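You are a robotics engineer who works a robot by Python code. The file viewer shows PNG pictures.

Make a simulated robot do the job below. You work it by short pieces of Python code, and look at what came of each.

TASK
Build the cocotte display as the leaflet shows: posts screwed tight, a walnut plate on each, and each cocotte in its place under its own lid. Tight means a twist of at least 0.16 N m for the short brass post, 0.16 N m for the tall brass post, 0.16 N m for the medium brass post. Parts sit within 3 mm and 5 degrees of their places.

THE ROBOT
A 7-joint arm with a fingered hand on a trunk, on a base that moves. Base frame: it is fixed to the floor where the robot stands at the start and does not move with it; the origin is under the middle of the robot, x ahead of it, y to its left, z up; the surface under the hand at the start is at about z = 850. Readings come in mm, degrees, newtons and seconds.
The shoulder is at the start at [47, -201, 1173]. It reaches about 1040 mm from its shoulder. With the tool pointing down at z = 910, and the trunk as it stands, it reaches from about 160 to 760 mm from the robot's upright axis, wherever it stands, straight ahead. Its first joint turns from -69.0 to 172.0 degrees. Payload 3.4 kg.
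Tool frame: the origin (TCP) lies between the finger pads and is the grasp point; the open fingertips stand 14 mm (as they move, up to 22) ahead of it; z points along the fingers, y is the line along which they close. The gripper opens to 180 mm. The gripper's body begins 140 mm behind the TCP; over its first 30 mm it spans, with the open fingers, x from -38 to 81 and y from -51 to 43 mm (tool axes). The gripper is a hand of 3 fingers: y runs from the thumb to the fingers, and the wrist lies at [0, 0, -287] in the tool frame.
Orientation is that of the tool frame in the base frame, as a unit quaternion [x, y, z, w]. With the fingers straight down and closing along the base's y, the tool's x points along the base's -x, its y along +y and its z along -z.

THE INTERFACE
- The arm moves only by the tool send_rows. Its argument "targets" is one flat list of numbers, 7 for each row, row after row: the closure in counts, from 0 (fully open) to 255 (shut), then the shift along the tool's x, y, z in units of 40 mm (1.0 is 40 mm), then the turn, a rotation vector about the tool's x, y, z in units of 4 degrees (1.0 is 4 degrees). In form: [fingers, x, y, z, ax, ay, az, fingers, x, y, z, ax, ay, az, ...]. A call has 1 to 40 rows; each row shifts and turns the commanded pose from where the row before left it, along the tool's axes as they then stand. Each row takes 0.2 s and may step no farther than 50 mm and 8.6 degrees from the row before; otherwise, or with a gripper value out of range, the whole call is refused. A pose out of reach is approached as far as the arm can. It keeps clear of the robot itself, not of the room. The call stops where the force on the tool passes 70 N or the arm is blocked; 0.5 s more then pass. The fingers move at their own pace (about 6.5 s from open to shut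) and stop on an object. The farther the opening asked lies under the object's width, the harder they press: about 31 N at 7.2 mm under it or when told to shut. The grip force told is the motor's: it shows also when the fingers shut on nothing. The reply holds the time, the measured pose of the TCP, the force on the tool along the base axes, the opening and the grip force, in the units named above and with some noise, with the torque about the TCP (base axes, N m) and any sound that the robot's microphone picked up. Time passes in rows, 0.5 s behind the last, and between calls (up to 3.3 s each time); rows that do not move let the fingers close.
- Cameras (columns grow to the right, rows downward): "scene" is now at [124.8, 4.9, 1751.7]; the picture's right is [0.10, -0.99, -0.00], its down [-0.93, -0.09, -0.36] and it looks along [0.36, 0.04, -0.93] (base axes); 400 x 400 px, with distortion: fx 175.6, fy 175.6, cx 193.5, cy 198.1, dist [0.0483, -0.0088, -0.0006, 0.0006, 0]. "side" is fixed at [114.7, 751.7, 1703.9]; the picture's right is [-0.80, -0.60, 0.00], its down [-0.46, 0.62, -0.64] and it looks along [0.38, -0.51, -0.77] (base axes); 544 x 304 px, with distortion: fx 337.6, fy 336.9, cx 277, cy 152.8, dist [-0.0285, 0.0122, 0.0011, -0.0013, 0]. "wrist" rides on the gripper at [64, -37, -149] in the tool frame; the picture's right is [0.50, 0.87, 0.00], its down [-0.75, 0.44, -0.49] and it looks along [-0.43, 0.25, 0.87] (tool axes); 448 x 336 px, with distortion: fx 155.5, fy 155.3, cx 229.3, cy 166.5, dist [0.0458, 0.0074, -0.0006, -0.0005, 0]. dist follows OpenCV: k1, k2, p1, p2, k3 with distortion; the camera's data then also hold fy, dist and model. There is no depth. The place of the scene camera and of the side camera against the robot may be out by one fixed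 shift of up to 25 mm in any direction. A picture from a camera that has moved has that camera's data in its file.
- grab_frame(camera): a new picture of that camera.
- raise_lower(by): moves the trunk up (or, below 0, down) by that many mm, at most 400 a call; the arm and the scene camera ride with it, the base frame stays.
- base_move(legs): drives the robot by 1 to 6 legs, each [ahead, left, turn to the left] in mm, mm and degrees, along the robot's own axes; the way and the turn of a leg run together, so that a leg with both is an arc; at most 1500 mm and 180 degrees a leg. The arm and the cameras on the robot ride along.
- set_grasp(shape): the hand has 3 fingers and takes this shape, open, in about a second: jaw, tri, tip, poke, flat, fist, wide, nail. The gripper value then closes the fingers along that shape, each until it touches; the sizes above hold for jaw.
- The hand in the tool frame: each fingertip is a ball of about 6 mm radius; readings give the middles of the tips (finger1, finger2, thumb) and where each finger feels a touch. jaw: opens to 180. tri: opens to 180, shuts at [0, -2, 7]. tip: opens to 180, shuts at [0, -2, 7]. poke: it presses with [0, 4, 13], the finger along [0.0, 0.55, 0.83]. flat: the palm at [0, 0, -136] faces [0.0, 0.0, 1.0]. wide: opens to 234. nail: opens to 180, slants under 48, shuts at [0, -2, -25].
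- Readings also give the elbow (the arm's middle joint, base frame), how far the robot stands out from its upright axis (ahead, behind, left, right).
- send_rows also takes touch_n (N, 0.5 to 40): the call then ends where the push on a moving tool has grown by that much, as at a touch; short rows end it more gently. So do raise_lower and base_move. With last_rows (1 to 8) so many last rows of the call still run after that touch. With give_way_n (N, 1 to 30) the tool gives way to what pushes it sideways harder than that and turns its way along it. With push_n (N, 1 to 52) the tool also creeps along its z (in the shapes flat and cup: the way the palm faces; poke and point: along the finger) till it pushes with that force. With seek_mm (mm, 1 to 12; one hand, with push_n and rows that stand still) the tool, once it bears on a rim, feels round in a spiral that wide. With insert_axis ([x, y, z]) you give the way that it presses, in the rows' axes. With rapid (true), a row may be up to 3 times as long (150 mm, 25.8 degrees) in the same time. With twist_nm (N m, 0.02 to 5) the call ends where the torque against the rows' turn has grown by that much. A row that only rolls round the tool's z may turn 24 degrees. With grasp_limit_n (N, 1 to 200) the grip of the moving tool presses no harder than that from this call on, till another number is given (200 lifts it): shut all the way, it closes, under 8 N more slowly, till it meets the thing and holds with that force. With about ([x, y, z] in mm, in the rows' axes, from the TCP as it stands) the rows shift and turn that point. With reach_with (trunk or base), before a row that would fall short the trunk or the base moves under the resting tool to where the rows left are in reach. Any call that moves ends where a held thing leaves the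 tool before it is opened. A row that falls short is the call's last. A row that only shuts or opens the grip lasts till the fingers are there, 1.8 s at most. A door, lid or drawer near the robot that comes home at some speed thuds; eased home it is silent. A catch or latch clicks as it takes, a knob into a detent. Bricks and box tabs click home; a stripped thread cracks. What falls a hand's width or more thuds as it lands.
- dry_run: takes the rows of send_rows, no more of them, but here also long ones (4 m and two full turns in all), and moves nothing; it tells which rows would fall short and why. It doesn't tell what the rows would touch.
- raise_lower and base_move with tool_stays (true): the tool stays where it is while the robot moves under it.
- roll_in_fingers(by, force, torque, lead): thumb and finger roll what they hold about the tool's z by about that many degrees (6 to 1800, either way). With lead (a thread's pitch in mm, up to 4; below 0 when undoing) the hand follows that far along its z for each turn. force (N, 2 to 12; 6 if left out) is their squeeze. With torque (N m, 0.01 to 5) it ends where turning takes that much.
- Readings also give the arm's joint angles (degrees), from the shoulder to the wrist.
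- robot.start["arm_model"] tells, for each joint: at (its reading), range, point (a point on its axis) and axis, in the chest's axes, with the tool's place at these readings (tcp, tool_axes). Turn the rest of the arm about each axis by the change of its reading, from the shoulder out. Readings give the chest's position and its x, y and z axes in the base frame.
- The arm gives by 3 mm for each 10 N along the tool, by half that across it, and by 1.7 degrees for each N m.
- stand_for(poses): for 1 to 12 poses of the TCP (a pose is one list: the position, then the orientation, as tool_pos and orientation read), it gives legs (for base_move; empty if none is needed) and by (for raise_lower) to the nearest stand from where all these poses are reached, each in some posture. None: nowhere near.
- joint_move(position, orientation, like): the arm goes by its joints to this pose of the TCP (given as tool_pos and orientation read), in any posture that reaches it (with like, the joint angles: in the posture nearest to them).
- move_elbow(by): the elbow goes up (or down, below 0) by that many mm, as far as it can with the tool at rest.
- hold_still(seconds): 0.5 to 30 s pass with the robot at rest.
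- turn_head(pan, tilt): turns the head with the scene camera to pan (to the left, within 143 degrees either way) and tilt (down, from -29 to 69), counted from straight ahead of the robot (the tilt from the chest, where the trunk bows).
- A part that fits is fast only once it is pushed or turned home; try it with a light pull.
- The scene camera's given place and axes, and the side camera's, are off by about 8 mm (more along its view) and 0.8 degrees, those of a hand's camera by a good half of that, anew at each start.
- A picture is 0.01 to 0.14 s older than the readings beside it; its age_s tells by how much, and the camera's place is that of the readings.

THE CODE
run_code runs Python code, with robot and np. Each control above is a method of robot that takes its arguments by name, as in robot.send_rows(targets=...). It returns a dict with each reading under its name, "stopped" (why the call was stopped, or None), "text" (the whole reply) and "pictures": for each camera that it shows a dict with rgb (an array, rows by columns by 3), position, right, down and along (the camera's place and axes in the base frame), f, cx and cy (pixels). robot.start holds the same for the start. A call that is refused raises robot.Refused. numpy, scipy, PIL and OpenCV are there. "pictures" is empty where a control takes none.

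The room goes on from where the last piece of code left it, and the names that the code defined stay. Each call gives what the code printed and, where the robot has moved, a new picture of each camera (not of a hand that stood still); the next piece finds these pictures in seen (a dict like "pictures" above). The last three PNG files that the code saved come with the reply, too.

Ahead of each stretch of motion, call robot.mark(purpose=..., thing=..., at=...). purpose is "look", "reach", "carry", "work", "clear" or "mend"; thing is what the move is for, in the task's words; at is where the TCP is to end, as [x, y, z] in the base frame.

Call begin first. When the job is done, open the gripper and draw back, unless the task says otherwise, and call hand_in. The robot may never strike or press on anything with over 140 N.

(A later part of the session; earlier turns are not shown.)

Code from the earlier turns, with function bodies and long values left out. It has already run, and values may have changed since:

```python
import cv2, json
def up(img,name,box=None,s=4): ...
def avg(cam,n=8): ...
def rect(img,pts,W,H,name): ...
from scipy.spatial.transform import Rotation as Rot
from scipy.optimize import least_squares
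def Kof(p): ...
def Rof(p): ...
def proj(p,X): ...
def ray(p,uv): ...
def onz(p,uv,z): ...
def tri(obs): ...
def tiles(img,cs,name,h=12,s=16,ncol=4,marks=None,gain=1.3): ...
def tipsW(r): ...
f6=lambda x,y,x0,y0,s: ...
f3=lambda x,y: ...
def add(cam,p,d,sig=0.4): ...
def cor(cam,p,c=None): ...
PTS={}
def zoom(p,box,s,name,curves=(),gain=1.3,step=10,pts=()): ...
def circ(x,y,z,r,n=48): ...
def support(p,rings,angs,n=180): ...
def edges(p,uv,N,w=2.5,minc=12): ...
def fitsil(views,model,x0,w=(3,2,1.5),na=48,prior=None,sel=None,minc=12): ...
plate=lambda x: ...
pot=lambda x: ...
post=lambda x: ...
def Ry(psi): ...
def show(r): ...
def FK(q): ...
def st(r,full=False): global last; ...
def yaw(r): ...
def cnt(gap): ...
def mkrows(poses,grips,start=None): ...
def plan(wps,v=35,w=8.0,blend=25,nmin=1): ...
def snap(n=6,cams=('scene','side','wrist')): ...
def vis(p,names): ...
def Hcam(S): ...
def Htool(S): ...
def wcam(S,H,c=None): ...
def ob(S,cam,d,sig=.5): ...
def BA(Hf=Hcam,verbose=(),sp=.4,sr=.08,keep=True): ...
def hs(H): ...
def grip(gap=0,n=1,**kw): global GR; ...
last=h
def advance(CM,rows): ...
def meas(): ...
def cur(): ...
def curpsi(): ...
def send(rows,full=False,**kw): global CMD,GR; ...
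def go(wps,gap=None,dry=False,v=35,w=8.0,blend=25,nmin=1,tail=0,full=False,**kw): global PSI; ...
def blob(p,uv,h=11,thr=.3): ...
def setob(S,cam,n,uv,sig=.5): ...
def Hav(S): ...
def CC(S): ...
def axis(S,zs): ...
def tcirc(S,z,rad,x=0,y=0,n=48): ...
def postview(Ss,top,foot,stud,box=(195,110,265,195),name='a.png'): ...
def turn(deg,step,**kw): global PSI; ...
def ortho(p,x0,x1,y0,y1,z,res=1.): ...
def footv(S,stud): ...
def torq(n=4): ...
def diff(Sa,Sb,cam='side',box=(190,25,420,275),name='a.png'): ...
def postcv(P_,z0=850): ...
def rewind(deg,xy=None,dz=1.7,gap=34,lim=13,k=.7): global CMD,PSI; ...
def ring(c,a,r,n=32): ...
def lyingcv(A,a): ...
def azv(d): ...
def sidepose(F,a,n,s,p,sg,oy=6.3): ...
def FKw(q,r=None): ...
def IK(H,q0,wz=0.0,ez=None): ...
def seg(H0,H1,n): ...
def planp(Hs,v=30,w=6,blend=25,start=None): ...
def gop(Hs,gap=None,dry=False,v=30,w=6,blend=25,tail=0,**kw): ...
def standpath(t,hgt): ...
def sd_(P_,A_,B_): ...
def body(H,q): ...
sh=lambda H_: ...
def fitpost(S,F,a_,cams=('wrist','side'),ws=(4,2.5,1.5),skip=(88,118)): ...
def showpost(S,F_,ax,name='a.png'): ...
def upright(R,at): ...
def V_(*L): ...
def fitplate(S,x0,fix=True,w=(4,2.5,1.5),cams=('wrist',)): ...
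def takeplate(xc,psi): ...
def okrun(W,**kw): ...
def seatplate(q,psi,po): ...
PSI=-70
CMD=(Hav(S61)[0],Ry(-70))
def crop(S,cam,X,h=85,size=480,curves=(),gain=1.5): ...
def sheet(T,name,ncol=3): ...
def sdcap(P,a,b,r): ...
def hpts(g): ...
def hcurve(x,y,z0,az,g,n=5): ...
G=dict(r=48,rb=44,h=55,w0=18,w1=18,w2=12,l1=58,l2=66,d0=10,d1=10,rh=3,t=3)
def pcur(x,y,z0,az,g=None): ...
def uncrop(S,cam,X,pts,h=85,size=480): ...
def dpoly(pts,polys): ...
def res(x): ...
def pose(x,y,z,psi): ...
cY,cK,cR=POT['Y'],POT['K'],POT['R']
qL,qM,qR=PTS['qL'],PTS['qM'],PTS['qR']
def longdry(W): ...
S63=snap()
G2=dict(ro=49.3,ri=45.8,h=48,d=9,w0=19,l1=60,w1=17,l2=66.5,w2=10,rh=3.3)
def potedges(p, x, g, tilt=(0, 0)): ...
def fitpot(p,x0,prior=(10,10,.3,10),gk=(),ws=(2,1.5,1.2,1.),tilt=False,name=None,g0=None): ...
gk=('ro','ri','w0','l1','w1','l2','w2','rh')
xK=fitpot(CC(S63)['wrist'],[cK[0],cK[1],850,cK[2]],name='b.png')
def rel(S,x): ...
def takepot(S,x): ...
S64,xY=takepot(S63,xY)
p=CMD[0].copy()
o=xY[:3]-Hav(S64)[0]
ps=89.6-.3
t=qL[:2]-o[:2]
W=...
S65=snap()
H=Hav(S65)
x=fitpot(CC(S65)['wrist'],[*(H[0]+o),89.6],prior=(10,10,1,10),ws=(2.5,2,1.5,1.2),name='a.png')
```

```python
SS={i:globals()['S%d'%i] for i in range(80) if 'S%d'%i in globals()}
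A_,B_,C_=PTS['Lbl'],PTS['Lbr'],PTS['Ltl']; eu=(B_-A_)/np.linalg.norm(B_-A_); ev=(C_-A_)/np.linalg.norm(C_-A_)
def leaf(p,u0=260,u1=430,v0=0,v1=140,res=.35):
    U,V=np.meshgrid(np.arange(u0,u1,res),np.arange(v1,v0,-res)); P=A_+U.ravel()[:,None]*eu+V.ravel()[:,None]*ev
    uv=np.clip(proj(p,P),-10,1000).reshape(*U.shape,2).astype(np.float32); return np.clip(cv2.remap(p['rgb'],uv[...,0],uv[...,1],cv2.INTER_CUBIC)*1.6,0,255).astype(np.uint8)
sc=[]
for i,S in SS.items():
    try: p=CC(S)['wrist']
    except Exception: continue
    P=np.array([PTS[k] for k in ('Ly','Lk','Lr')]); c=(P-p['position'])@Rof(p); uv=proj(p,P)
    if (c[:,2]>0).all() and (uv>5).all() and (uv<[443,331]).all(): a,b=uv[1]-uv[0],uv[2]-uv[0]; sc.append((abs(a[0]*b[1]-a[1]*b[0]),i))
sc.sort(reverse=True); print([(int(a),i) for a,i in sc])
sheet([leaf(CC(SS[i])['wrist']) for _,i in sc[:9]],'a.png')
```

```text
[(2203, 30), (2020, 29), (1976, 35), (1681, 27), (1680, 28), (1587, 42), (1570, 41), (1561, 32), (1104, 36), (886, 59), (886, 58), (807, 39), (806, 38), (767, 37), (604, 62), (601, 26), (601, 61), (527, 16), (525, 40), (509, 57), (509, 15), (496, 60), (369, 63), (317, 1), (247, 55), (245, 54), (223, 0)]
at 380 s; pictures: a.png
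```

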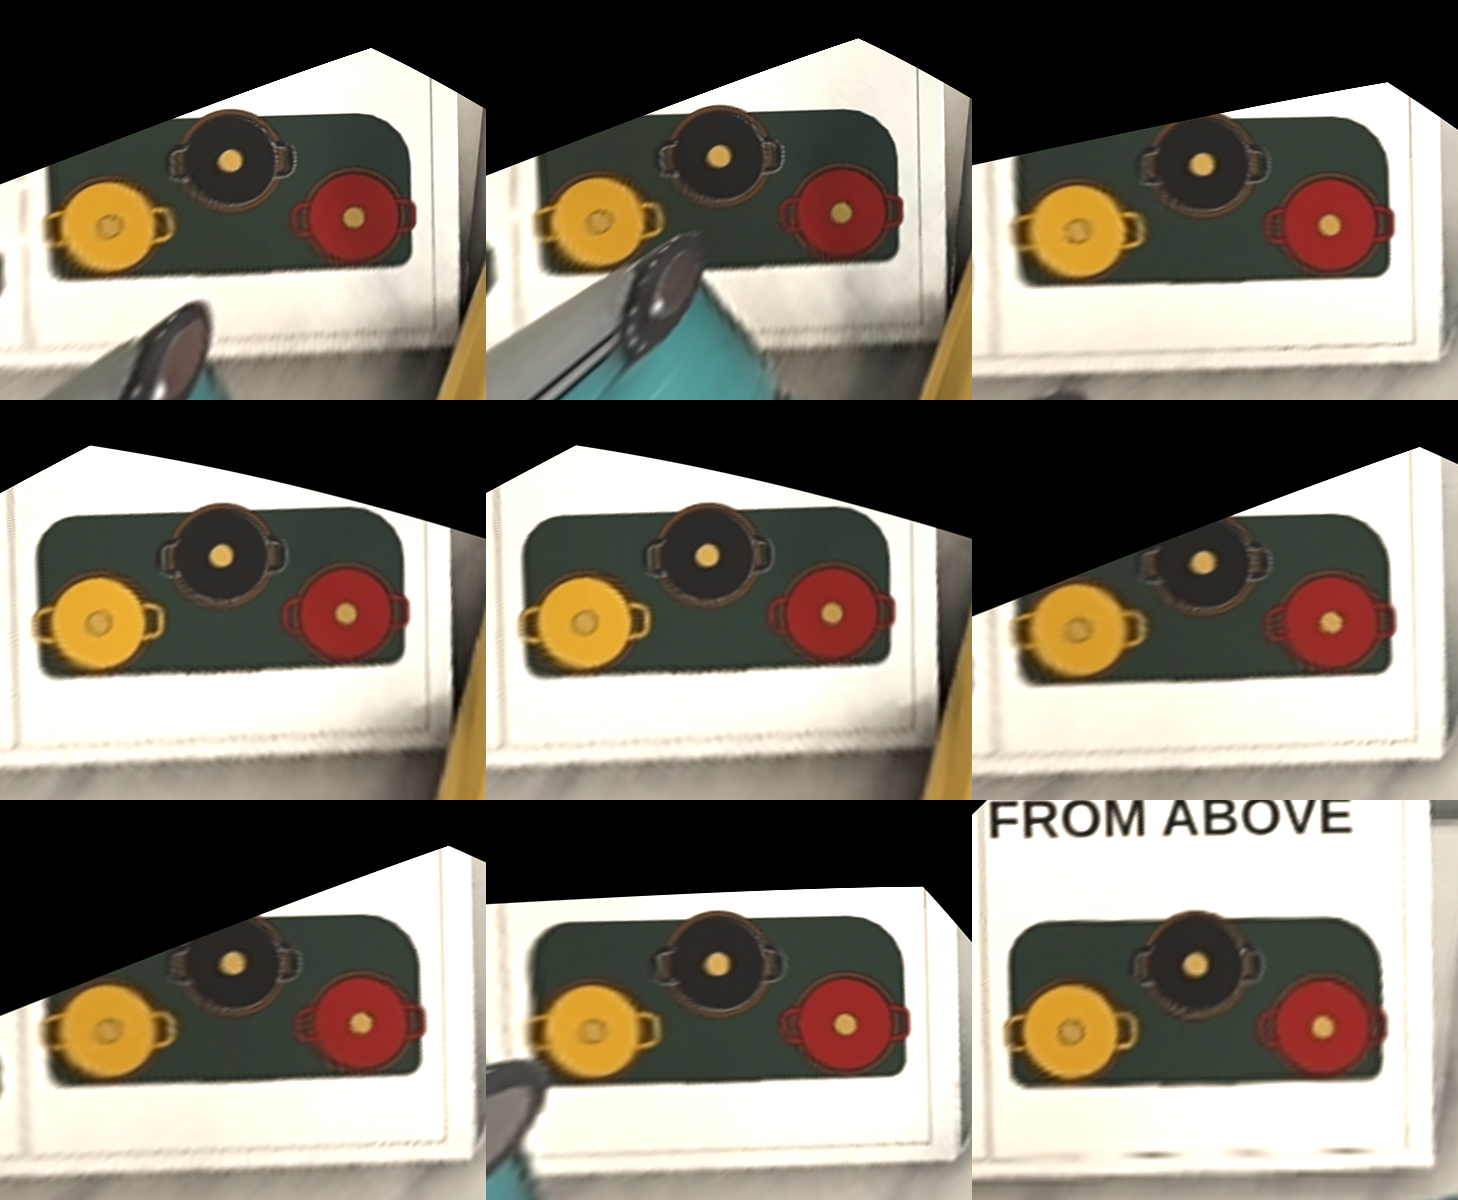

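```python
def fitarc(p,q,zt,x,name=None):
    # plate rim (outer edge) where the pot/handles do not hide it
    c=np.array(q[:2],float); a=np.linspace(0,2*np.pi,120,endpoint=False)
    hull=cv2.convexHull(np.vstack([proj(p,circ(x[0],x[1],x[2]+48,50)),proj(p,circ(x[0],x[1],x[2],46))]).astype(np.float32)); hc=proj(p,hcurve(x[0],x[1],x[2],x[3],G,12))
    def mod(c):
        u=proj(p,circ(c[0],c[1],zt,58.75,120)); t=np.roll(u,-1,0)-np.roll(u,1,0); t/=np.linalg.norm(t,axis=1)[:,None]; return u,np.c_[t[:,1],-t[:,0]]
    for w in (2.5,1.5):
        u,N=mod(c); e,ok=edges(p,u,N,w,4)
        ok&=np.array([cv2.pointPolygonTest(hull,(float(a_),float(b_)),True)<-3 for a_,b_ in u])&(np.linalg.norm(u[:,None]-hc,axis=2).min(1)>6)
        s=least_squares(lambda c:np.r_[((mod(c)[0]-e)*N).sum(1)[ok]/.25,(c-q[:2])/3],c,loss='cauchy'); c=s.x
    print('plate centre',c.round(2),np.sqrt(np.diag(np.linalg.pinv(s.jac.T@s.jac))).round(2),ok.sum(),' pot-plate',(x[:2]-c).round(2)); return c
def setpot(S,x,q,zt):
    c=fitarc(CC(S)['wrist'],q,zt,x); d=((c+q[:2])/2-x[:2])*.85; p=CMD[0]; g=x[2]-zt; ps=PSI+(89.6-x[3])*.8; o=x[:3]-Hav(S)[0]
    if np.hypot(*d)>5: raise RuntimeError('far off')
    go([(p[0]+d[0],p[1]+d[1],p[2]-g+5,ps),(p[0]+d[0],p[1]+d[1],p[2]-g-9,ps)],v=2,blend=2,touch_n=3.5)
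    S=snap(); H=Hav(S); print(hs(H)); x=fitpot(CC(S)['wrist'],[*(H[0]+o),89.6],prior=(10,10,1,10),ws=(2.5,2,1.5,1.2),name='a.png'); fitarc(CC(S)['wrist'],q,zt,x)
    return S,x
S66,xY=setpot(S65,x,qL,1016)
```

```text
plate centre [442.42 179.93] [0.1  0.09] 38  pot-plate [-0.84 -1.31]
15 rows
t 383.1 pos [443.1, 177.3, 1039.9] yaw 89.2 tilt [-0.08  0.08] F [0.6, -0.1, -3.1] T [0.02, 0.03, 0.02] gap 89.1 gf 22.4 stopped stopped in row 12: the force on the tool changed by as much as was asked; the commanded pose now lies on the row's line, as far along as the tool got
   q [91.2, 36.5, -81.9, 128.2, 95.0, -96.4, -87.1] elbow [354.0, -174.9, 1286.9] base [-1.0, 228.4, 0.3] chest [9.0, 226.3, 1282.4]
    {'touch': [[39.8, 24.7, 6.6], [-42.0, 25.2, 7.3], [-1.0, -47.8, 5.9]], "joints allow a turn about the tool's z of": [260.0, -80.0], 'stopped in row 12': "the force on the tool changed by as much as was asked; the commanded pose now lies on the row's line, as far along as the tool got"}
(array([ 442.8,  178. , 1040.2]), array([-0.07,  0.1 ]), 89.3)
pot [ 442.59  178.76 1013.78   89.41] [0.05 0.06 0.12 0.09] med 0.24 [57, 26, 70]
plate centre [443.09 179.04] [0.09 0.08] 33  pot-plate [-0.5  -0.29]
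at 383 s; pictures: scene, wrist, side, a.png
```

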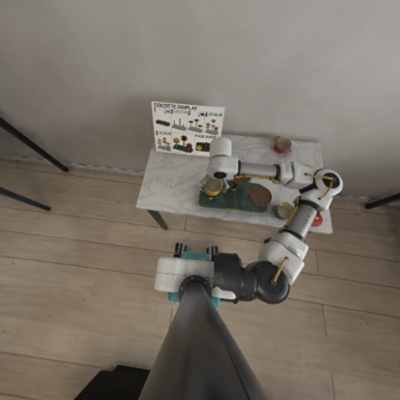

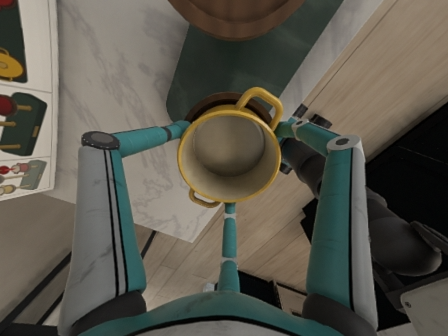

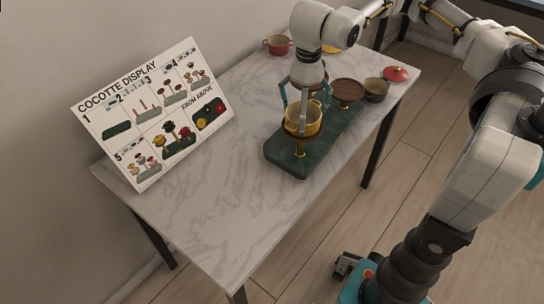

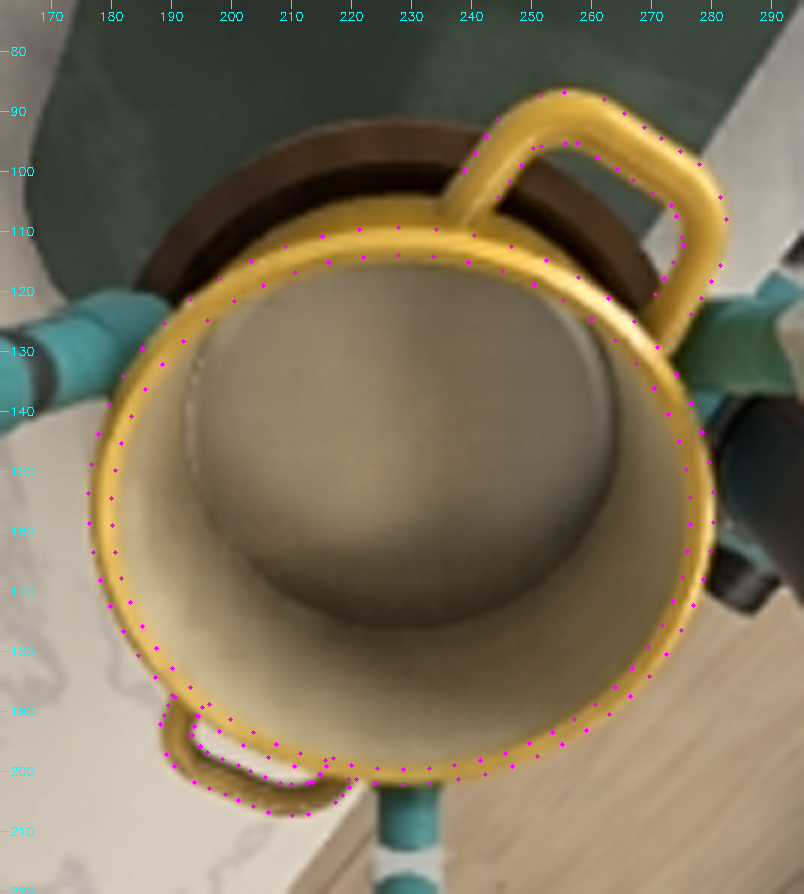

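```python
CMD=(Hav(S66)[0],Ry(89.3)); PSI=89.3; p=CMD[0].copy()
robot.mark(purpose='clear',thing='yellow cocotte',at=[443,178,1105])
grip(128)
S67=snap(); print(hs(Hav(S67))); xY=fitpot(CC(S67)['wrist'],xY,prior=(10,10,1,10),ws=(2.5,2,1.5,1.2),name='b.png'); c=fitarc(CC(S67)['wrist'],qL,1016,xY)
assert np.hypot(*(xY[:2]-c))<2.2 and abs(xY[3]-89.6)<3
robot.mark(purpose='reach',thing='black cocotte',at=[393,-249,879])
W=[(p[0],p[1],1112,89.3),(410,-60,1100,86),(xK[0],xK[1],1010,83.4),(xK[0],xK[1],938,83.4)]
okrun(W); r=go(W,v=24,blend=22,tail=1,gap=136)
S68=snap(); print(hs(Hav(S68))); xK=fitpot(CC(S68)['wrist'],[xK[0],xK[1],850,83.4],ws=(2.5,2,1.5,1.2),name='a.png')
```

```text
t 384.4 pos [443.2, 177.0, 1039.8] yaw 89.2 tilt [-0.08  0.08] F [0.4, -0.2, 0.0] T [-0.03, -0.04, -0.01] gap 130.1 gf 0.1 stopped None
   q [91.1, 36.5, -82.0, 128.3, 95.0, -96.4, -87.1] elbow [352.6, -177.4, 1288.7] base [-1.0, 228.4, 0.3] chest [9.6, 225.8, 1282.3]
    {'mean force': [-0.06, 0.1, -0.38], "joints allow a turn about the tool's z of": [260.0, -80.0]}
   tips [[59.6, 35.3, 7.0], [-60.1, 35.6, 8.7], [-0.3, -72.1, 8.2]]
(array([ 442.9,  177.7, 1040.1]), array([-0.05,  0.1 ]), 89.3)
pot [ 442.71  178.85 1013.84   89.41] [0.06 0.07 0.12 0.1 ] med 0.25 [56, 24, 68]
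plate centre [443.22 179.11] [0.09 0.09] 36  pot-plate [-0.51 -0.26]
27 rows
t 390.3 pos [393.9, -249.8, 938.4] yaw 83.5 tilt [-0.15  0.17] F [0.2, -0.2, 0.0] T [-0.01, 0.0, 0.03] gap 137.5 gf 0.0 stopped None
   q [73.0, 91.8, -81.2, 125.3, 84.8, -82.3, -139.4] elbow [46.8, -356.4, 1279.1] base [-1.0, 228.4, 0.3] chest [7.8, 221.2, 1283.4]
    {"joints allow a turn about the tool's z of": [310.0, -30.0]}
   meas-cmd [ 0.6 -0.7  0.4]
(array([ 394. , -248.7,  938.5]), array([-0.11,  0.12]), 83.5)
pot [ 393.06 -249.08  850.29   83.28] [0.06 0.09 0.18 0.09] med 0.12 [43, 53, 65]
at 390 s; pictures: scene, wrist, side, b.png, a.png
```

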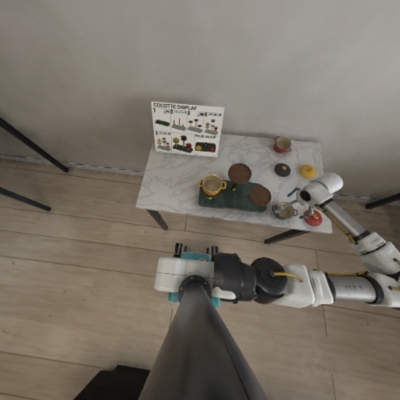

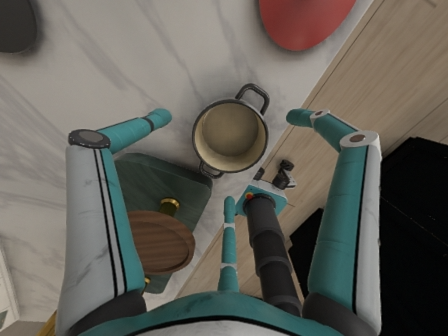

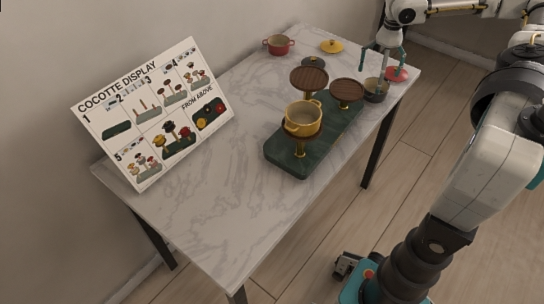

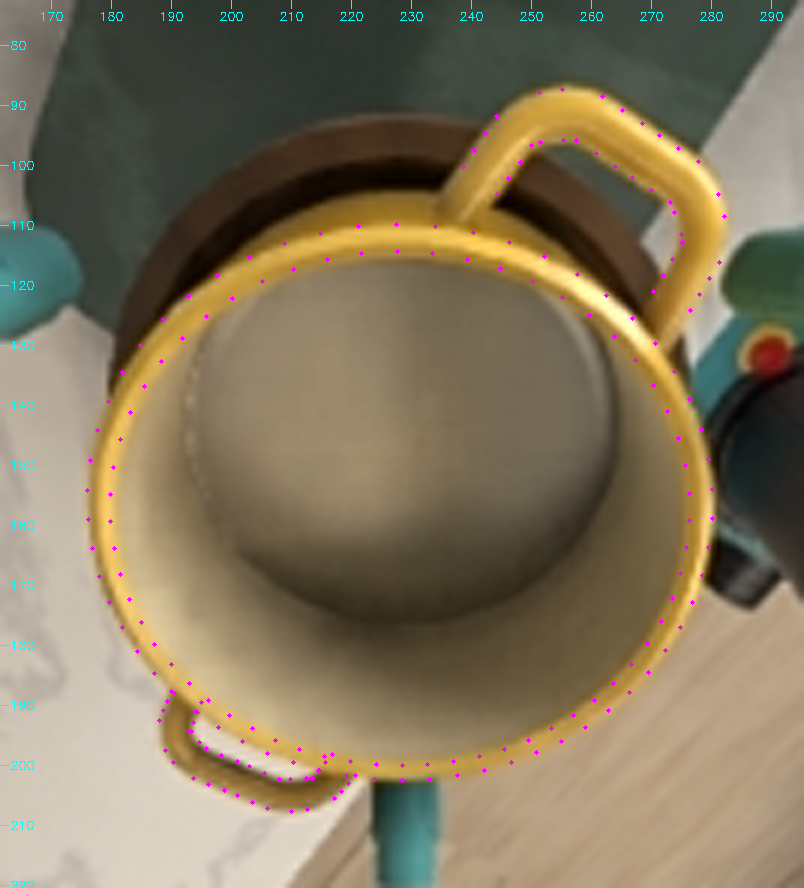

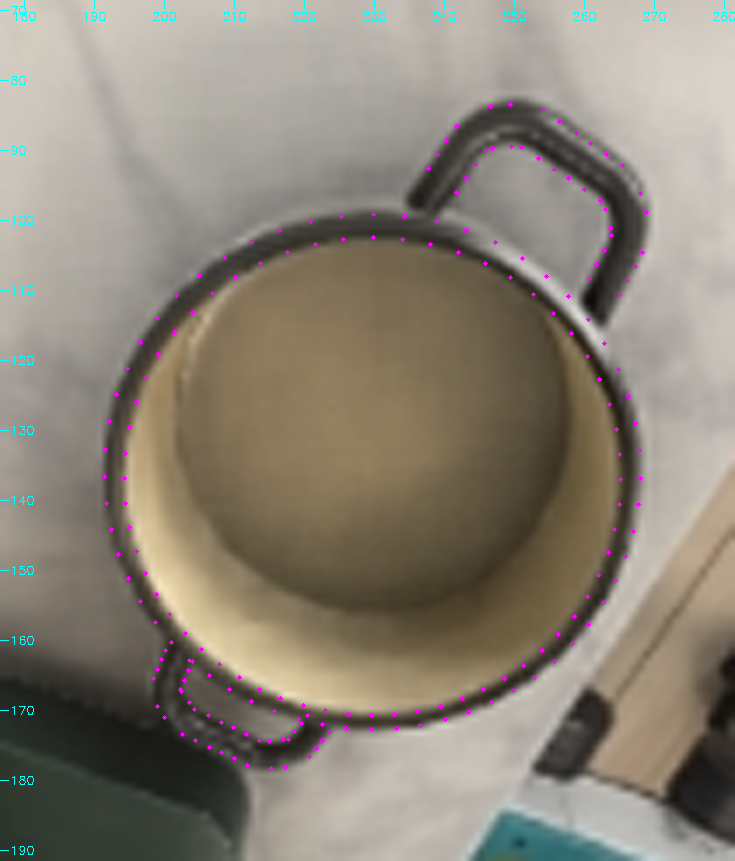

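```python
S69,xK=takepot(S68,xK)
assert len(last['touch'])==3 and 86<last['finger_gap']<93
robot.mark(purpose='carry',thing='black cocotte',at=[512,43,1089])
p=CMD[0].copy(); o=xK[:3]-Hav(S69)[0]; ps=89.6-rel(S69,xK)[1]; t=qM[:2]+[.4,0]-o[:2]
W=[(p[0],p[1],1005,PSI),(455,-130,1120,86),(t[0],t[1],1122,ps),(t[0],t[1],1105,ps)]
okrun(W); r=go(W,v=25,blend=25,tail=2)
S70=snap(); H=Hav(S70); print(hs(H)); x=fitpot(CC(S70)['wrist'],[*(H[0]+o),89.6],prior=(10,10,1,10),ws=(2.5,2,1.5,1.2),name='b.png'); print(rel(S70,x)); fitarc(CC(S70)['wrist'],qM,1065.7,x)
```

```text
9 rows
t 392.5 pos [394.3, -249.2, 879.7] yaw 83.5 tilt [-0.08  0.09] F [0.7, -0.1, -0.2] T [0.01, 0.01, 0.0] gap 127.0 gf 0.0 stopped None
   q [67.4, 90.1, -85.1, 123.2, 79.2, -74.5, -138.7] elbow [59.1, -353.7, 1274.2] base [-1.0, 228.4, 0.3] chest [7.8, 221.2, 1283.4]
    {"joints allow a turn about the tool's z of": [310.0, -30.0]}
   meas-cmd [1.7 0.2 1.1]
t 394.6 pos [394.1, -250.2, 879.5] yaw 83.5 tilt [-0.24  0.09] F [0.6, -0.6, 0.8] T [-0.02, 0.06, 0.0] gap 88.9 gf 22.1 stopped None
   q [67.3, 90.0, -85.1, 123.1, 79.3, -74.6, -138.8] elbow [57.0, -356.1, 1273.2] base [-1.0, 228.4, 0.3] chest [8.1, 221.0, 1283.3]
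    {'mean force': [0.22, -0.08, 0.07], 'touch': [[40.8, 25.0, 7.3], [-41.1, 23.7, 7.1], [0.0, -47.9, 5.7]], "joints allow a turn about the tool's z of": [310.0, -30.0]}
   tips [[43.9, 27.2, 6.5], [-44.0, 26.4, 7.5], [0.5, -50.9, 6.0]]
(array([ 394. , -249.5,  878.9]), array([-0.21,  0.06]), 83.5)
pot [ 393.48 -249.26  850.36   82.72] [0.05 0.06 0.1  0.08] med 0.2 [53, 55, 63]
in hand (array([ -0.19,   0.6 , -19.49]), np.float64(-0.7777712486344797)) [ -0.5    0.24 -28.51]
23 rows
t 399.7 pos [514.3, 42.8, 1107.3] yaw 90.2 tilt [ 0.08 -0.08] F [-0.5, 0.1, -4.0] T [0.03, -0.01, -0.01] gap 88.9 gf 21.9 stopped None
   q [95.7, 49.3, -77.4, 117.9, 100.1, -102.9, -110.1] elbow [299.2, -240.7, 1311.0] base [-0.9, 228.4, 0.3] chest [9.5, 224.1, 1283.7]
    {'mean force': [0.01, 0.27, -4.7], 'touch': [[41.4, 24.8, 7.1], [-40.7, 24.9, 7.0], [1.0, -47.6, 6.2]], "joints allow a turn about the tool's z of": [280.0, -60.0]}
   meas-cmd [1.4 0.  2.3]
(array([ 513.8,   42.8, 1106.7]), array([ 0.02, -0.05]), 90.2)
pot [ 512.81   42.51 1077.95   90.16] [0.06 0.07 0.12 0.12] med 0.24 [51, 56, 62]
(array([  0.33,   0.98, -19.29]), np.float64(-0.035201304431467406))
plate centre [512.98  43.09] [0.1  0.11] 37  pot-plate [-0.17 -0.58]
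at 400 s; pictures: scene, wrist, side, a.png, b.png
```

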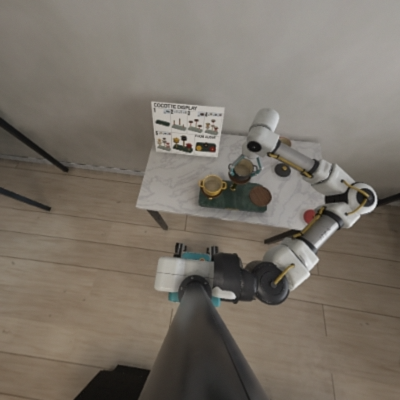

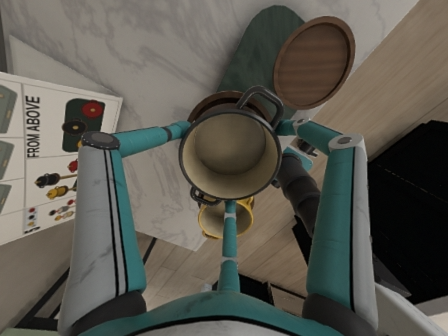

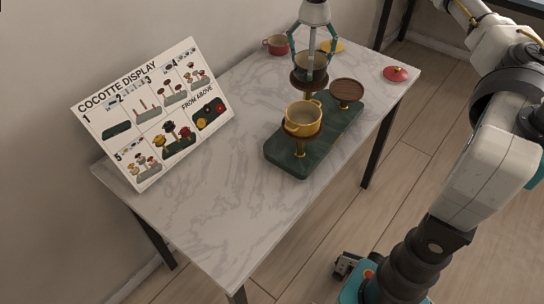

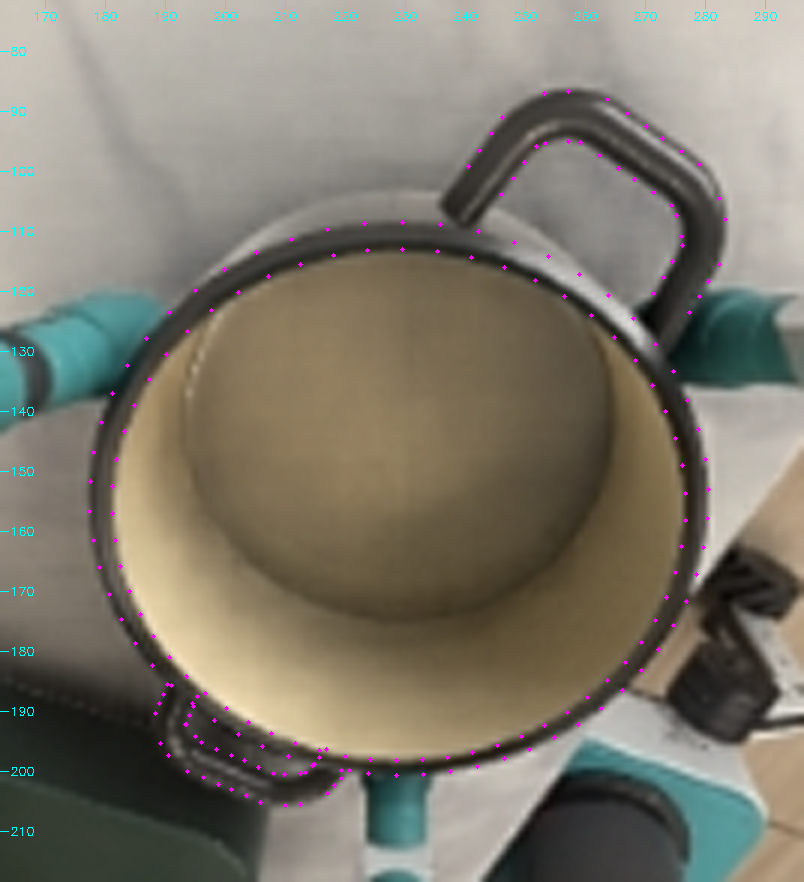

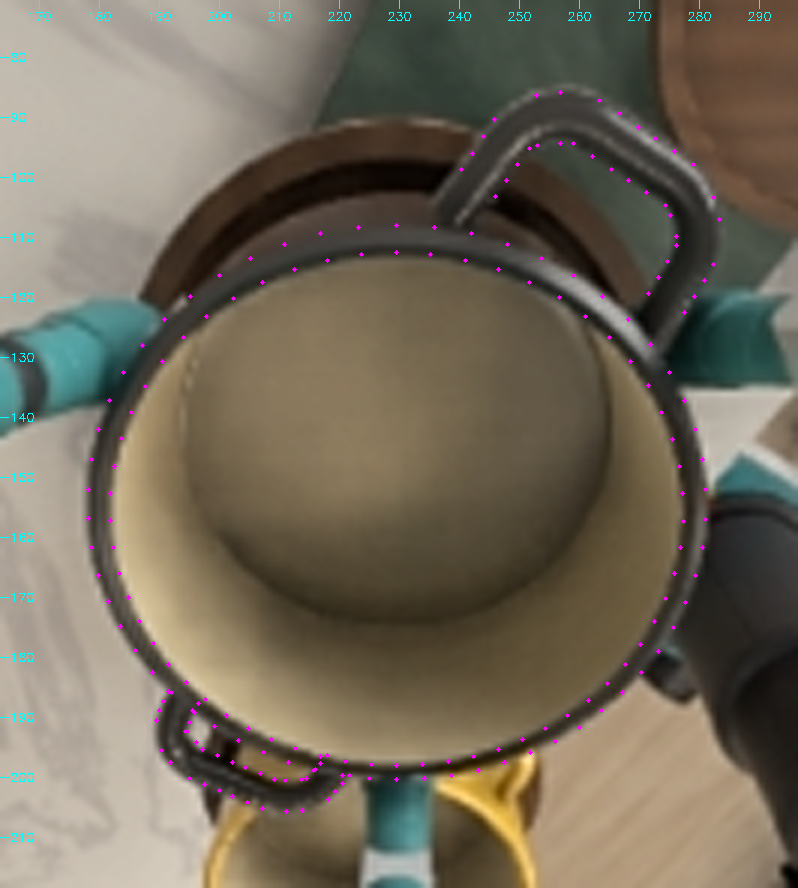

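```python
S71,xK=setpot(S70,x,qM,1065.7)
C=CC(S71); zoom(C['side'],(200,0,544,304),3,'b.png',step=20); zoom(C['scene'],(130,120,400,330),4,'c.png',step=20)
print(last['text'])
```

```text
plate centre [512.98  43.09] [0.1  0.11] 37  pot-plate [-0.17 -0.58]
14 rows
t 402.5 pos [513.7, 43.1, 1091.8] yaw 90.2 tilt [-0.08 -0.08] F [0.8, 0.0, -2.3] T [-0.03, 0.04, 0.0] gap 88.9 gf 21.5 stopped stopped in row 12: the force on the tool changed by as much as was asked; the commanded pose now lies on the row's line, as far along as the tool got
   q [94.2, 49.5, -77.9, 118.4, 98.8, -102.0, -110.2] elbow [297.3, -242.9, 1303.9] base [-1.0, 228.4, 0.3] chest [9.2, 224.1, 1283.6]
    {'touch': [[41.9, 26.0, 7.0], [-40.7, 25.5, 6.5], [-0.4, -47.8, 6.1]], "joints allow a turn about the tool's z of": [280.0, -60.0], 'stopped in row 12': "the force on the tool changed by as much as was asked; the commanded pose now lies on the row's line, as far along as the tool got"}
(array([ 512.7,   43.5, 1092.4]), array([-0.1 , -0.04]), 90.2)
pot [ 511.7    43.57 1063.75   89.56] [0.06 0.05 0.1  0.12] med 0.21 [54, 56, 59]
plate centre [512.22  43.81] [0.09 0.1 ] 34  pot-plate [-0.52 -0.24]
clock: 402.5
tool_pos: [513.7, 43.1, 1091.8]
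orientation: [0.708, -0.706, 0.0, 0.001]
force: [0.8, 0.0, -2.3]
ft_torque: [-0.03, 0.04, 0.0]
finger_gap: 88.9
grasp_force: 21.5
shape: jaw
fingertips: [[43.6, 27.1, 6.5], [-44.1, 26.3, 7.2], [0.5, -50.9, 6.0]]
touch: [[41.9, 26.0, 7.0], [-40.7, 25.5, 6.5], [-0.4, -47.8, 6.1]]
joint angles: [94.2, 49.5, -77.9, 118.4, 98.8, -102.0, -110.2]
elbow: [297.3, -242.9, 1303.9]
joints allow a turn about the tool's z of: [280.0, -60.0]
trunk travel left (down, up): [-389.0, 153.0]
robot x, y, heading: [-1.0, 228.4, 0.3]
stands out: [600.0, 262.0, 244.0, 553.0]
chest position: [9.2, 224.1, 1283.6]
chest axes: [[0.9998, 0.002, -0.0217], [-0.0019, 1.0, 0.0045], [0.0217, -0.0045, 0.9998]]
head pan, tilt: [5.8, 68.8]
stopped in row 12: the force on the tool changed by as much as was asked; the commanded pose now lies on the row's line, as far along as the tool got
at 403 s; pictures: scene, wrist, side, a.png, b.png, c.png
```

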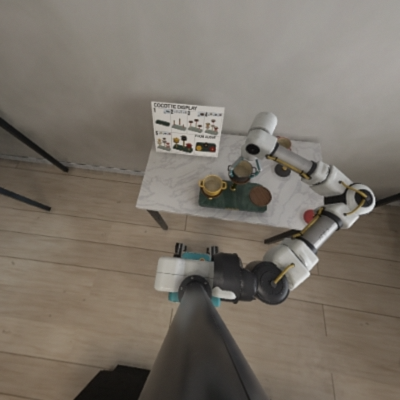

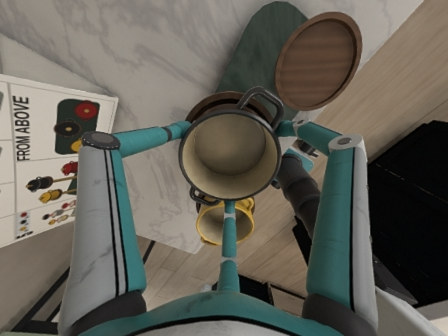

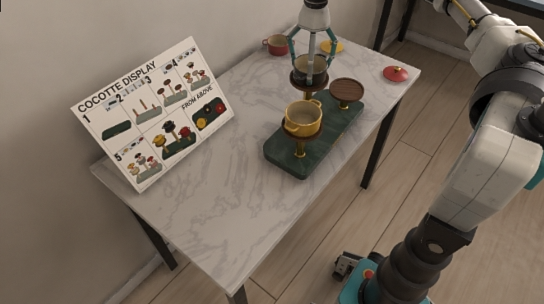

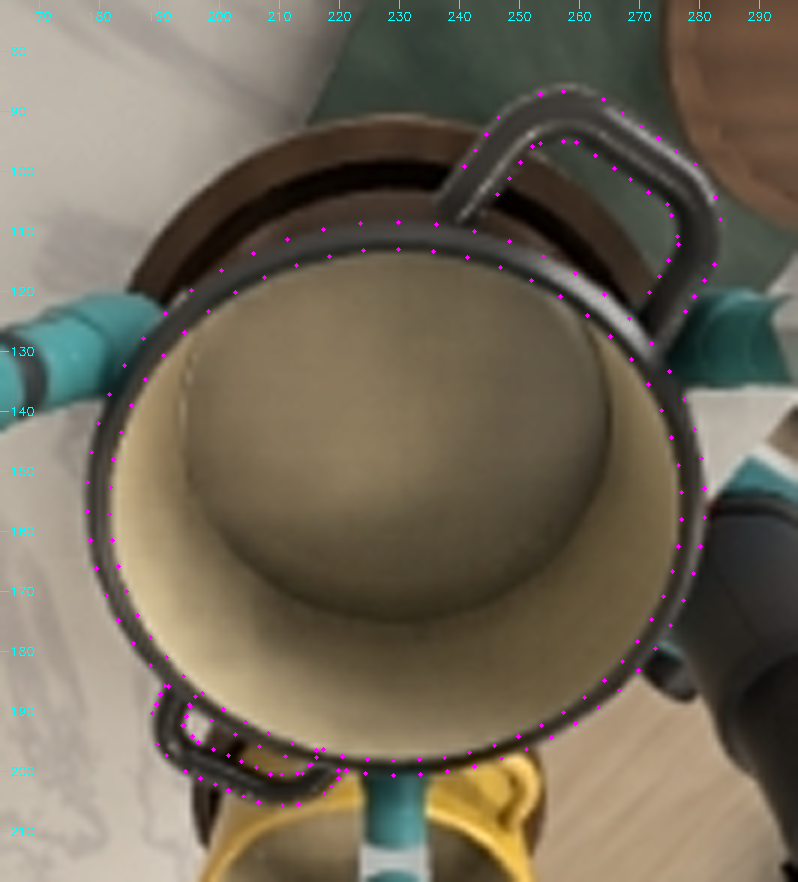

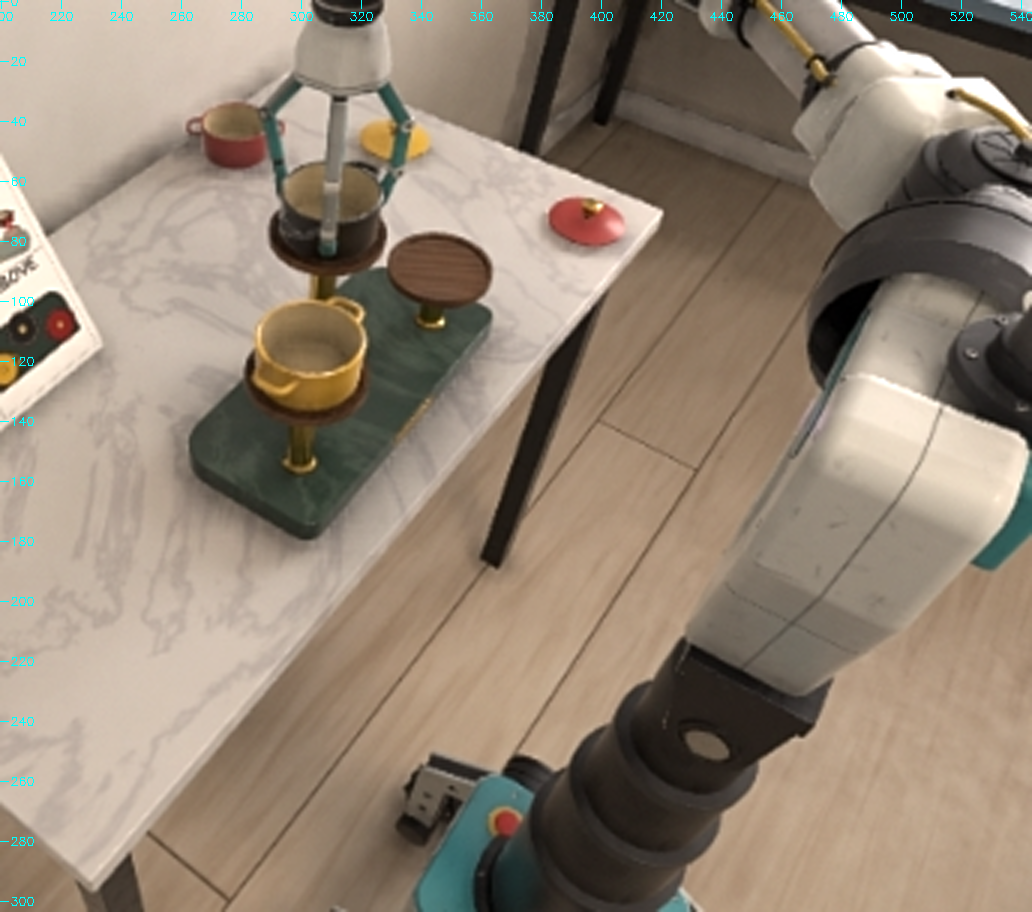

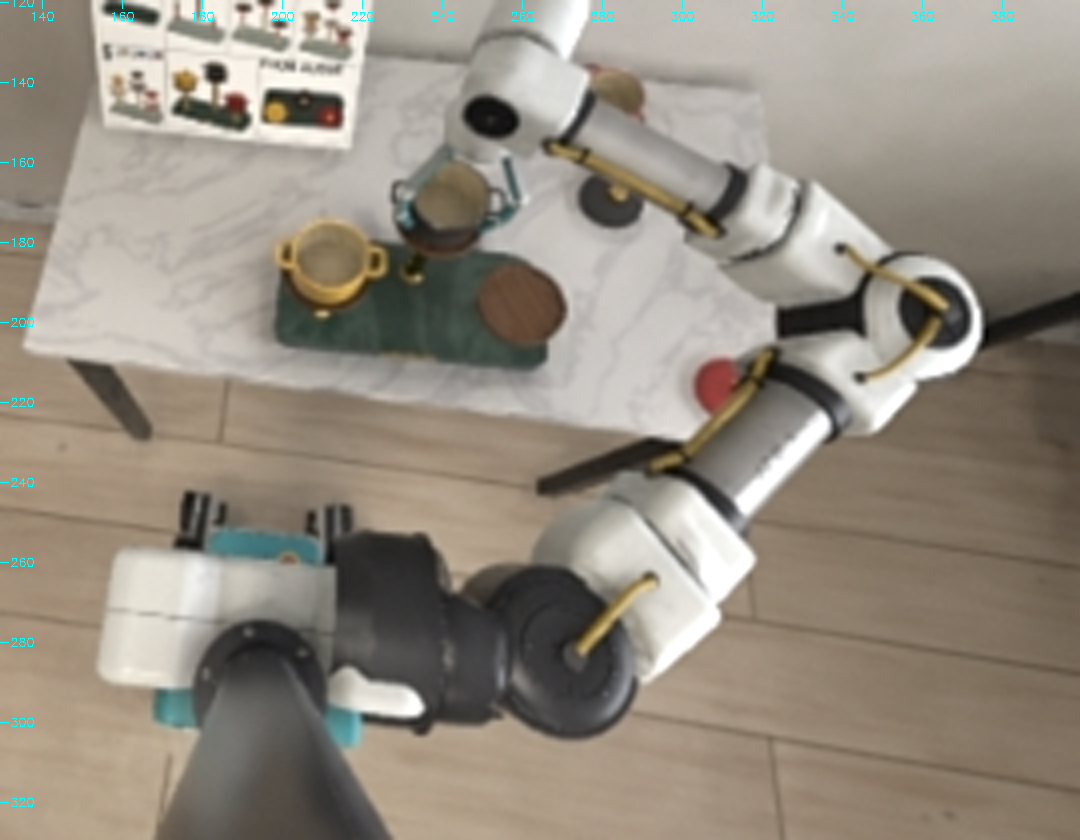

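```python
sc=C['scene']; sd=C['side']
print('leg foot',onz(sc,[[265.5,241]],0),onz(sd,[[364,187]],0),'wheels',onz(sc,[[180,243],[213,246]],60),'desk leg',onz(sd,[[401,41]],0), 'table back',onz(sc,[[319,142.5],[230,134]],850))
q=np.array(last['joint angles'])
for j4 in (2,10,20,30,40,130,140,144):
    qq=q.copy(); qq[3]=j4; t_,R_,pts=FKw(qq); print(j4,np.linalg.norm(pts[5]-pts[1]).round(0))
print(FKw(q)[2].round(0))
zoom(CC(S68)['scene'],(0,100,400,400),3,'a.png',step=20)
print(robot.start['chest position'],robot.start['chest axes'])
```

```text
leg foot [[ 356.4  -471.35    0.  ]] [[ 346.89 -461.63   -0.  ]] wheels [[243.06 395.56  60.  ]
 [245.84  66.15  60.  ]] desk leg [[  800.36 -2084.43     0.  ]] table back [[ 915.93 -534.96  850.  ]
 [ 942.47   63.7   850.  ]]
2 745.0
10 752.0
20 755.0
30 752.0
40 743.0
130 434.0
140 379.0
144 356.0
[[  25.   99. 1283.]
 [  25.   25. 1283.]
 [ 100.  -63. 1287.]
 [ 298. -247. 1304.]
 [ 366. -154. 1332.]
 [ 508.   45. 1382.]
 [ 508.   45. 1327.]]
[32.1, -0.6, 1174.0] [[0.9956, 0.0001, -0.0936], [0.0, 1.0, 0.0012], [0.0936, -0.0012, 0.9956]]
at 403 s; pictures: a.png
```

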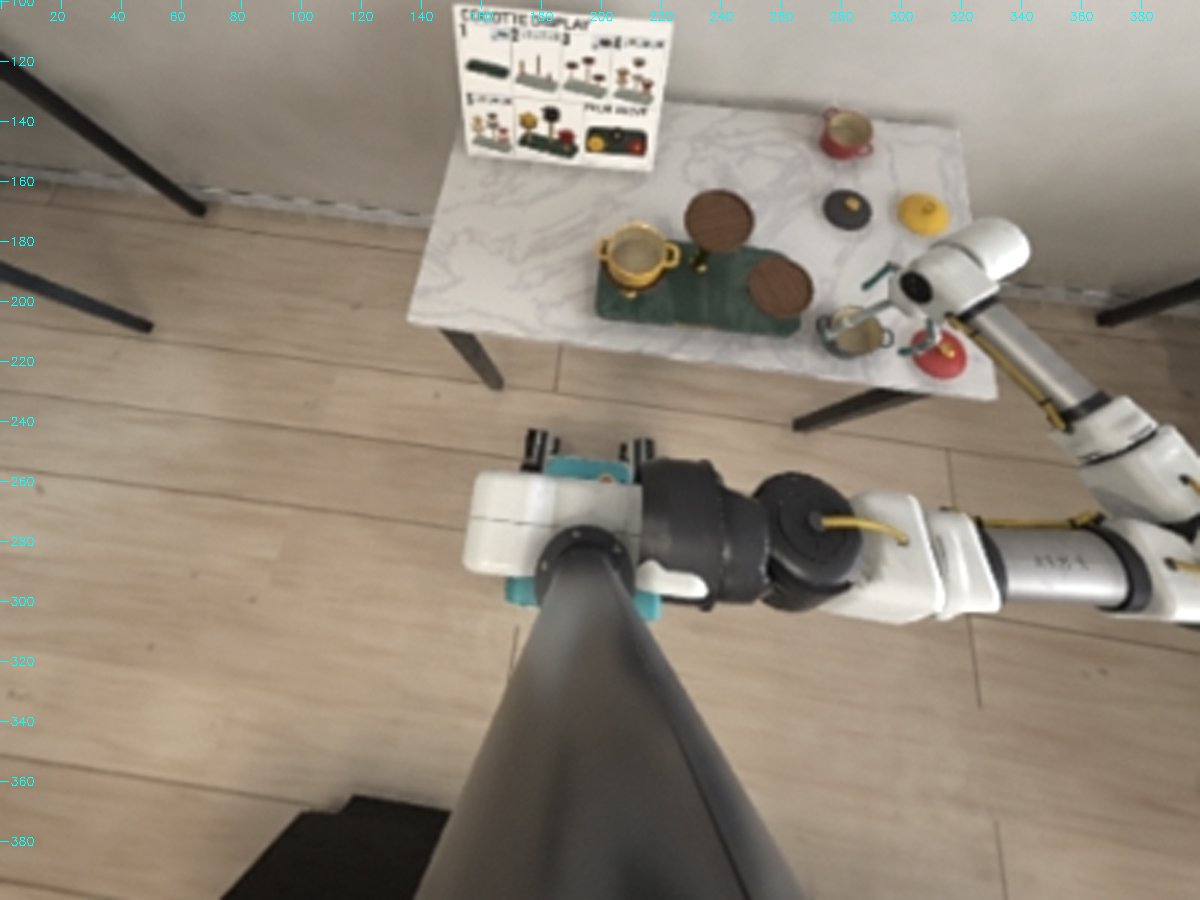

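```python
sc=CC(S68)['scene']
zoom(sc,(60,140,160,190),10,'a.png'); zoom(sc,(300,175,400,225),10,'b.png')
print(onz(sc,[[100,171.5],[130,175],[20,161],[345,200.5],[365,203]],0))
r2=dict(last); r2['chest position']=list(np.array(last['chest position'])+[121,-228,0]); keep=last; last=r2
for z in (879,940,1000):
    H=(np.array([859.4,-273.4,z]),Ry(33.6)); q=IK(H,np.array([80,30,-85,55,85,-80,-90.]),1,0); B_=body(H,q); print(q.round(0),FKw(q)[2][3].round(0),'max x',(B_[:,0]+B_[:,3]).max().round(0),B_[(B_[:,0]+B_[:,3]).argmax()].round(0))
last=keep
```

```text
[[  990.98  1453.91     0.  ]
 [  979.63  1091.11     0.  ]
 [ 1034.97  2422.65     0.  ]
 [  882.79 -1337.76     0.  ]
 [  872.45 -1535.       0.  ]]
[ 82.  26. -91.  52.  87. -81. -97.] [ 502. -341. 1225.] max x 910.0 [ 901. -336.  948.    9.]
[ 87.  28. -91.  56.  88. -86. -95.] [ 501. -353. 1255.] max x 910.0 [ 901. -336. 1009.    9.]
[ 91.  28. -90.  57.  90. -90. -95.] [ 500. -357. 1285.] max x 910.0 [ 901. -336. 1069.    9.]
at 403 s; pictures: a.png, b.png
```

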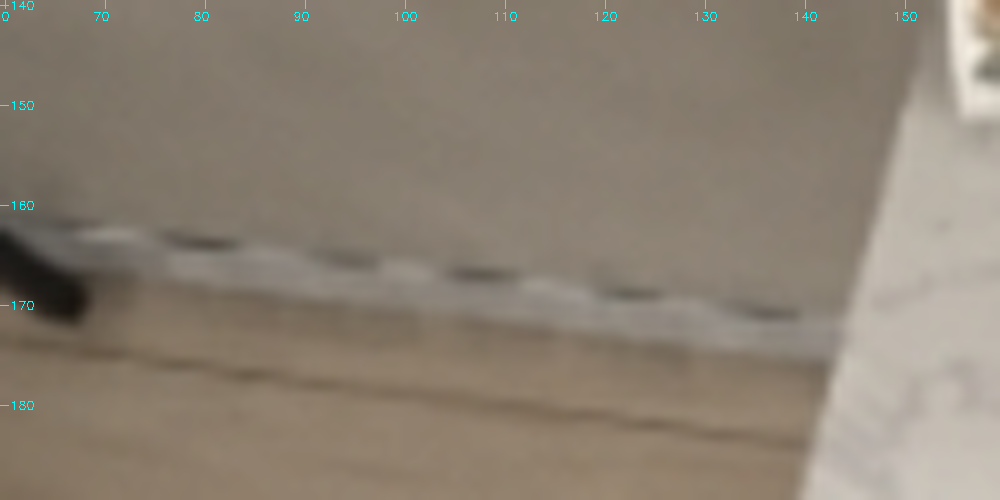

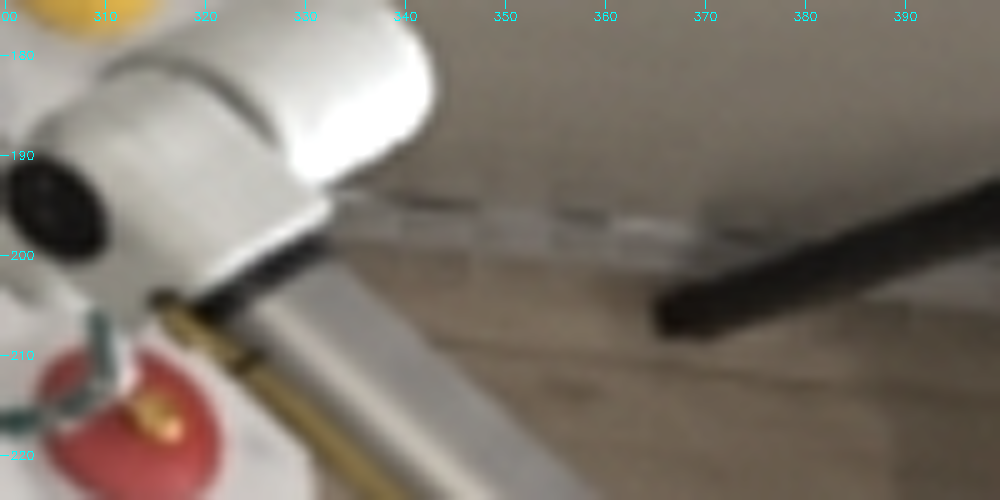

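```python
CMD=(Hav(S71)[0],Ry(90.1)); PSI=90.1; p=CMD[0].copy()
robot.mark(purpose='clear',thing='black cocotte',at=[512,43,1160])
grip(130)
S72=snap(); print(hs(Hav(S72))); xK=fitpot(CC(S72)['wrist'],xK,prior=(10,10,1,10),ws=(2.5,2,1.5,1.2)); c=fitarc(CC(S72)['wrist'],qM,1065.7,xK)
assert np.hypot(*(xK[:2]-c))<2.2 and abs(xK[3]-89.6)<3
W=[(p[0],p[1],1160,90.1)]; okrun(W); go(W,v=18)
robot.mark(purpose='reach',thing='red cocotte',at=[859,-273,879])
r=st(robot.base_move(legs=[[120,-229,0]]))
S73=snap(); CMD=Hav(S73); PSI=hs(CMD)[2]; print(hs(CMD))
sheet([crop(S73,c_,(cR[0],cR[1],880),curves=pcur(cR[0],cR[1],850,cR[2])) for c_ in ('scene','side','wrist')],'a.png')
```

```text
t 404.1 pos [513.6, 44.1, 1091.6] yaw 90.2 tilt [ 0.08 -0.08] F [0.2, 0.2, 0.3] T [-0.01, 0.01, 0.01] gap 127.0 gf 0.1 stopped None
   q [94.2, 49.5, -77.9, 118.5, 98.6, -101.9, -110.1] elbow [297.3, -242.9, 1303.9] base [-1.0, 228.4, 0.3] chest [8.9, 224.0, 1283.1]
    {'mean force': [0.04, 0.06, -0.91], "joints allow a turn about the tool's z of": [280.0, -60.0]}
   tips [[60.9, 34.8, 6.9], [-60.6, 36.4, 6.9], [-0.5, -70.9, 7.1]]
(array([ 513.2,   44.3, 1091.2]), array([ 0.08, -0.04]), 90.2)
pot [ 512.43   43.72 1062.87   89.79] [0.07 0.06 0.1  0.12] med 0.2 [52, 57, 60]
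plate centre [512.77  43.93] [0.08 0.1 ] 37  pot-plate [-0.34 -0.2 ]
7 rows
t 405.9 pos [513.1, 43.6, 1158.7] yaw 90.2 tilt [ 0.08 -0.08] F [0.4, -0.8, 0.4] T [-0.01, 0.03, 0.01] gap 127.0 gf 0.1 stopped None
   q [104.8, 48.2, -80.3, 114.5, 106.7, -104.2, -111.0] elbow [298.6, -236.3, 1352.8] base [-0.9, 228.4, 0.3] chest [8.8, 224.2, 1282.6]
    {"joints allow a turn about the tool's z of": [290.0, -60.0]}
   meas-cmd [ 0.4  0.1 -1.3]
t 408.4 pos [635.9, -181.9, 1159.5] yaw 90.3 tilt [ 0.08 -0.08] F [0.0, 0.1, 0.1] T [-0.03, -0.03, 0.03] gap 127.0 gf 0.0 stopped None
   q [104.8, 48.2, -80.3, 114.5, 106.8, -104.2, -111.0] elbow [420.1, -463.1, 1351.2] base [122.5, 7.9, 0.2] chest [130.7, -2.8, 1282.1]
(array([ 635.2, -182. , 1159.6]), array([ 0.01, -0.05]), 90.3)
at 408 s; pictures: scene, wrist, side, a.png
```

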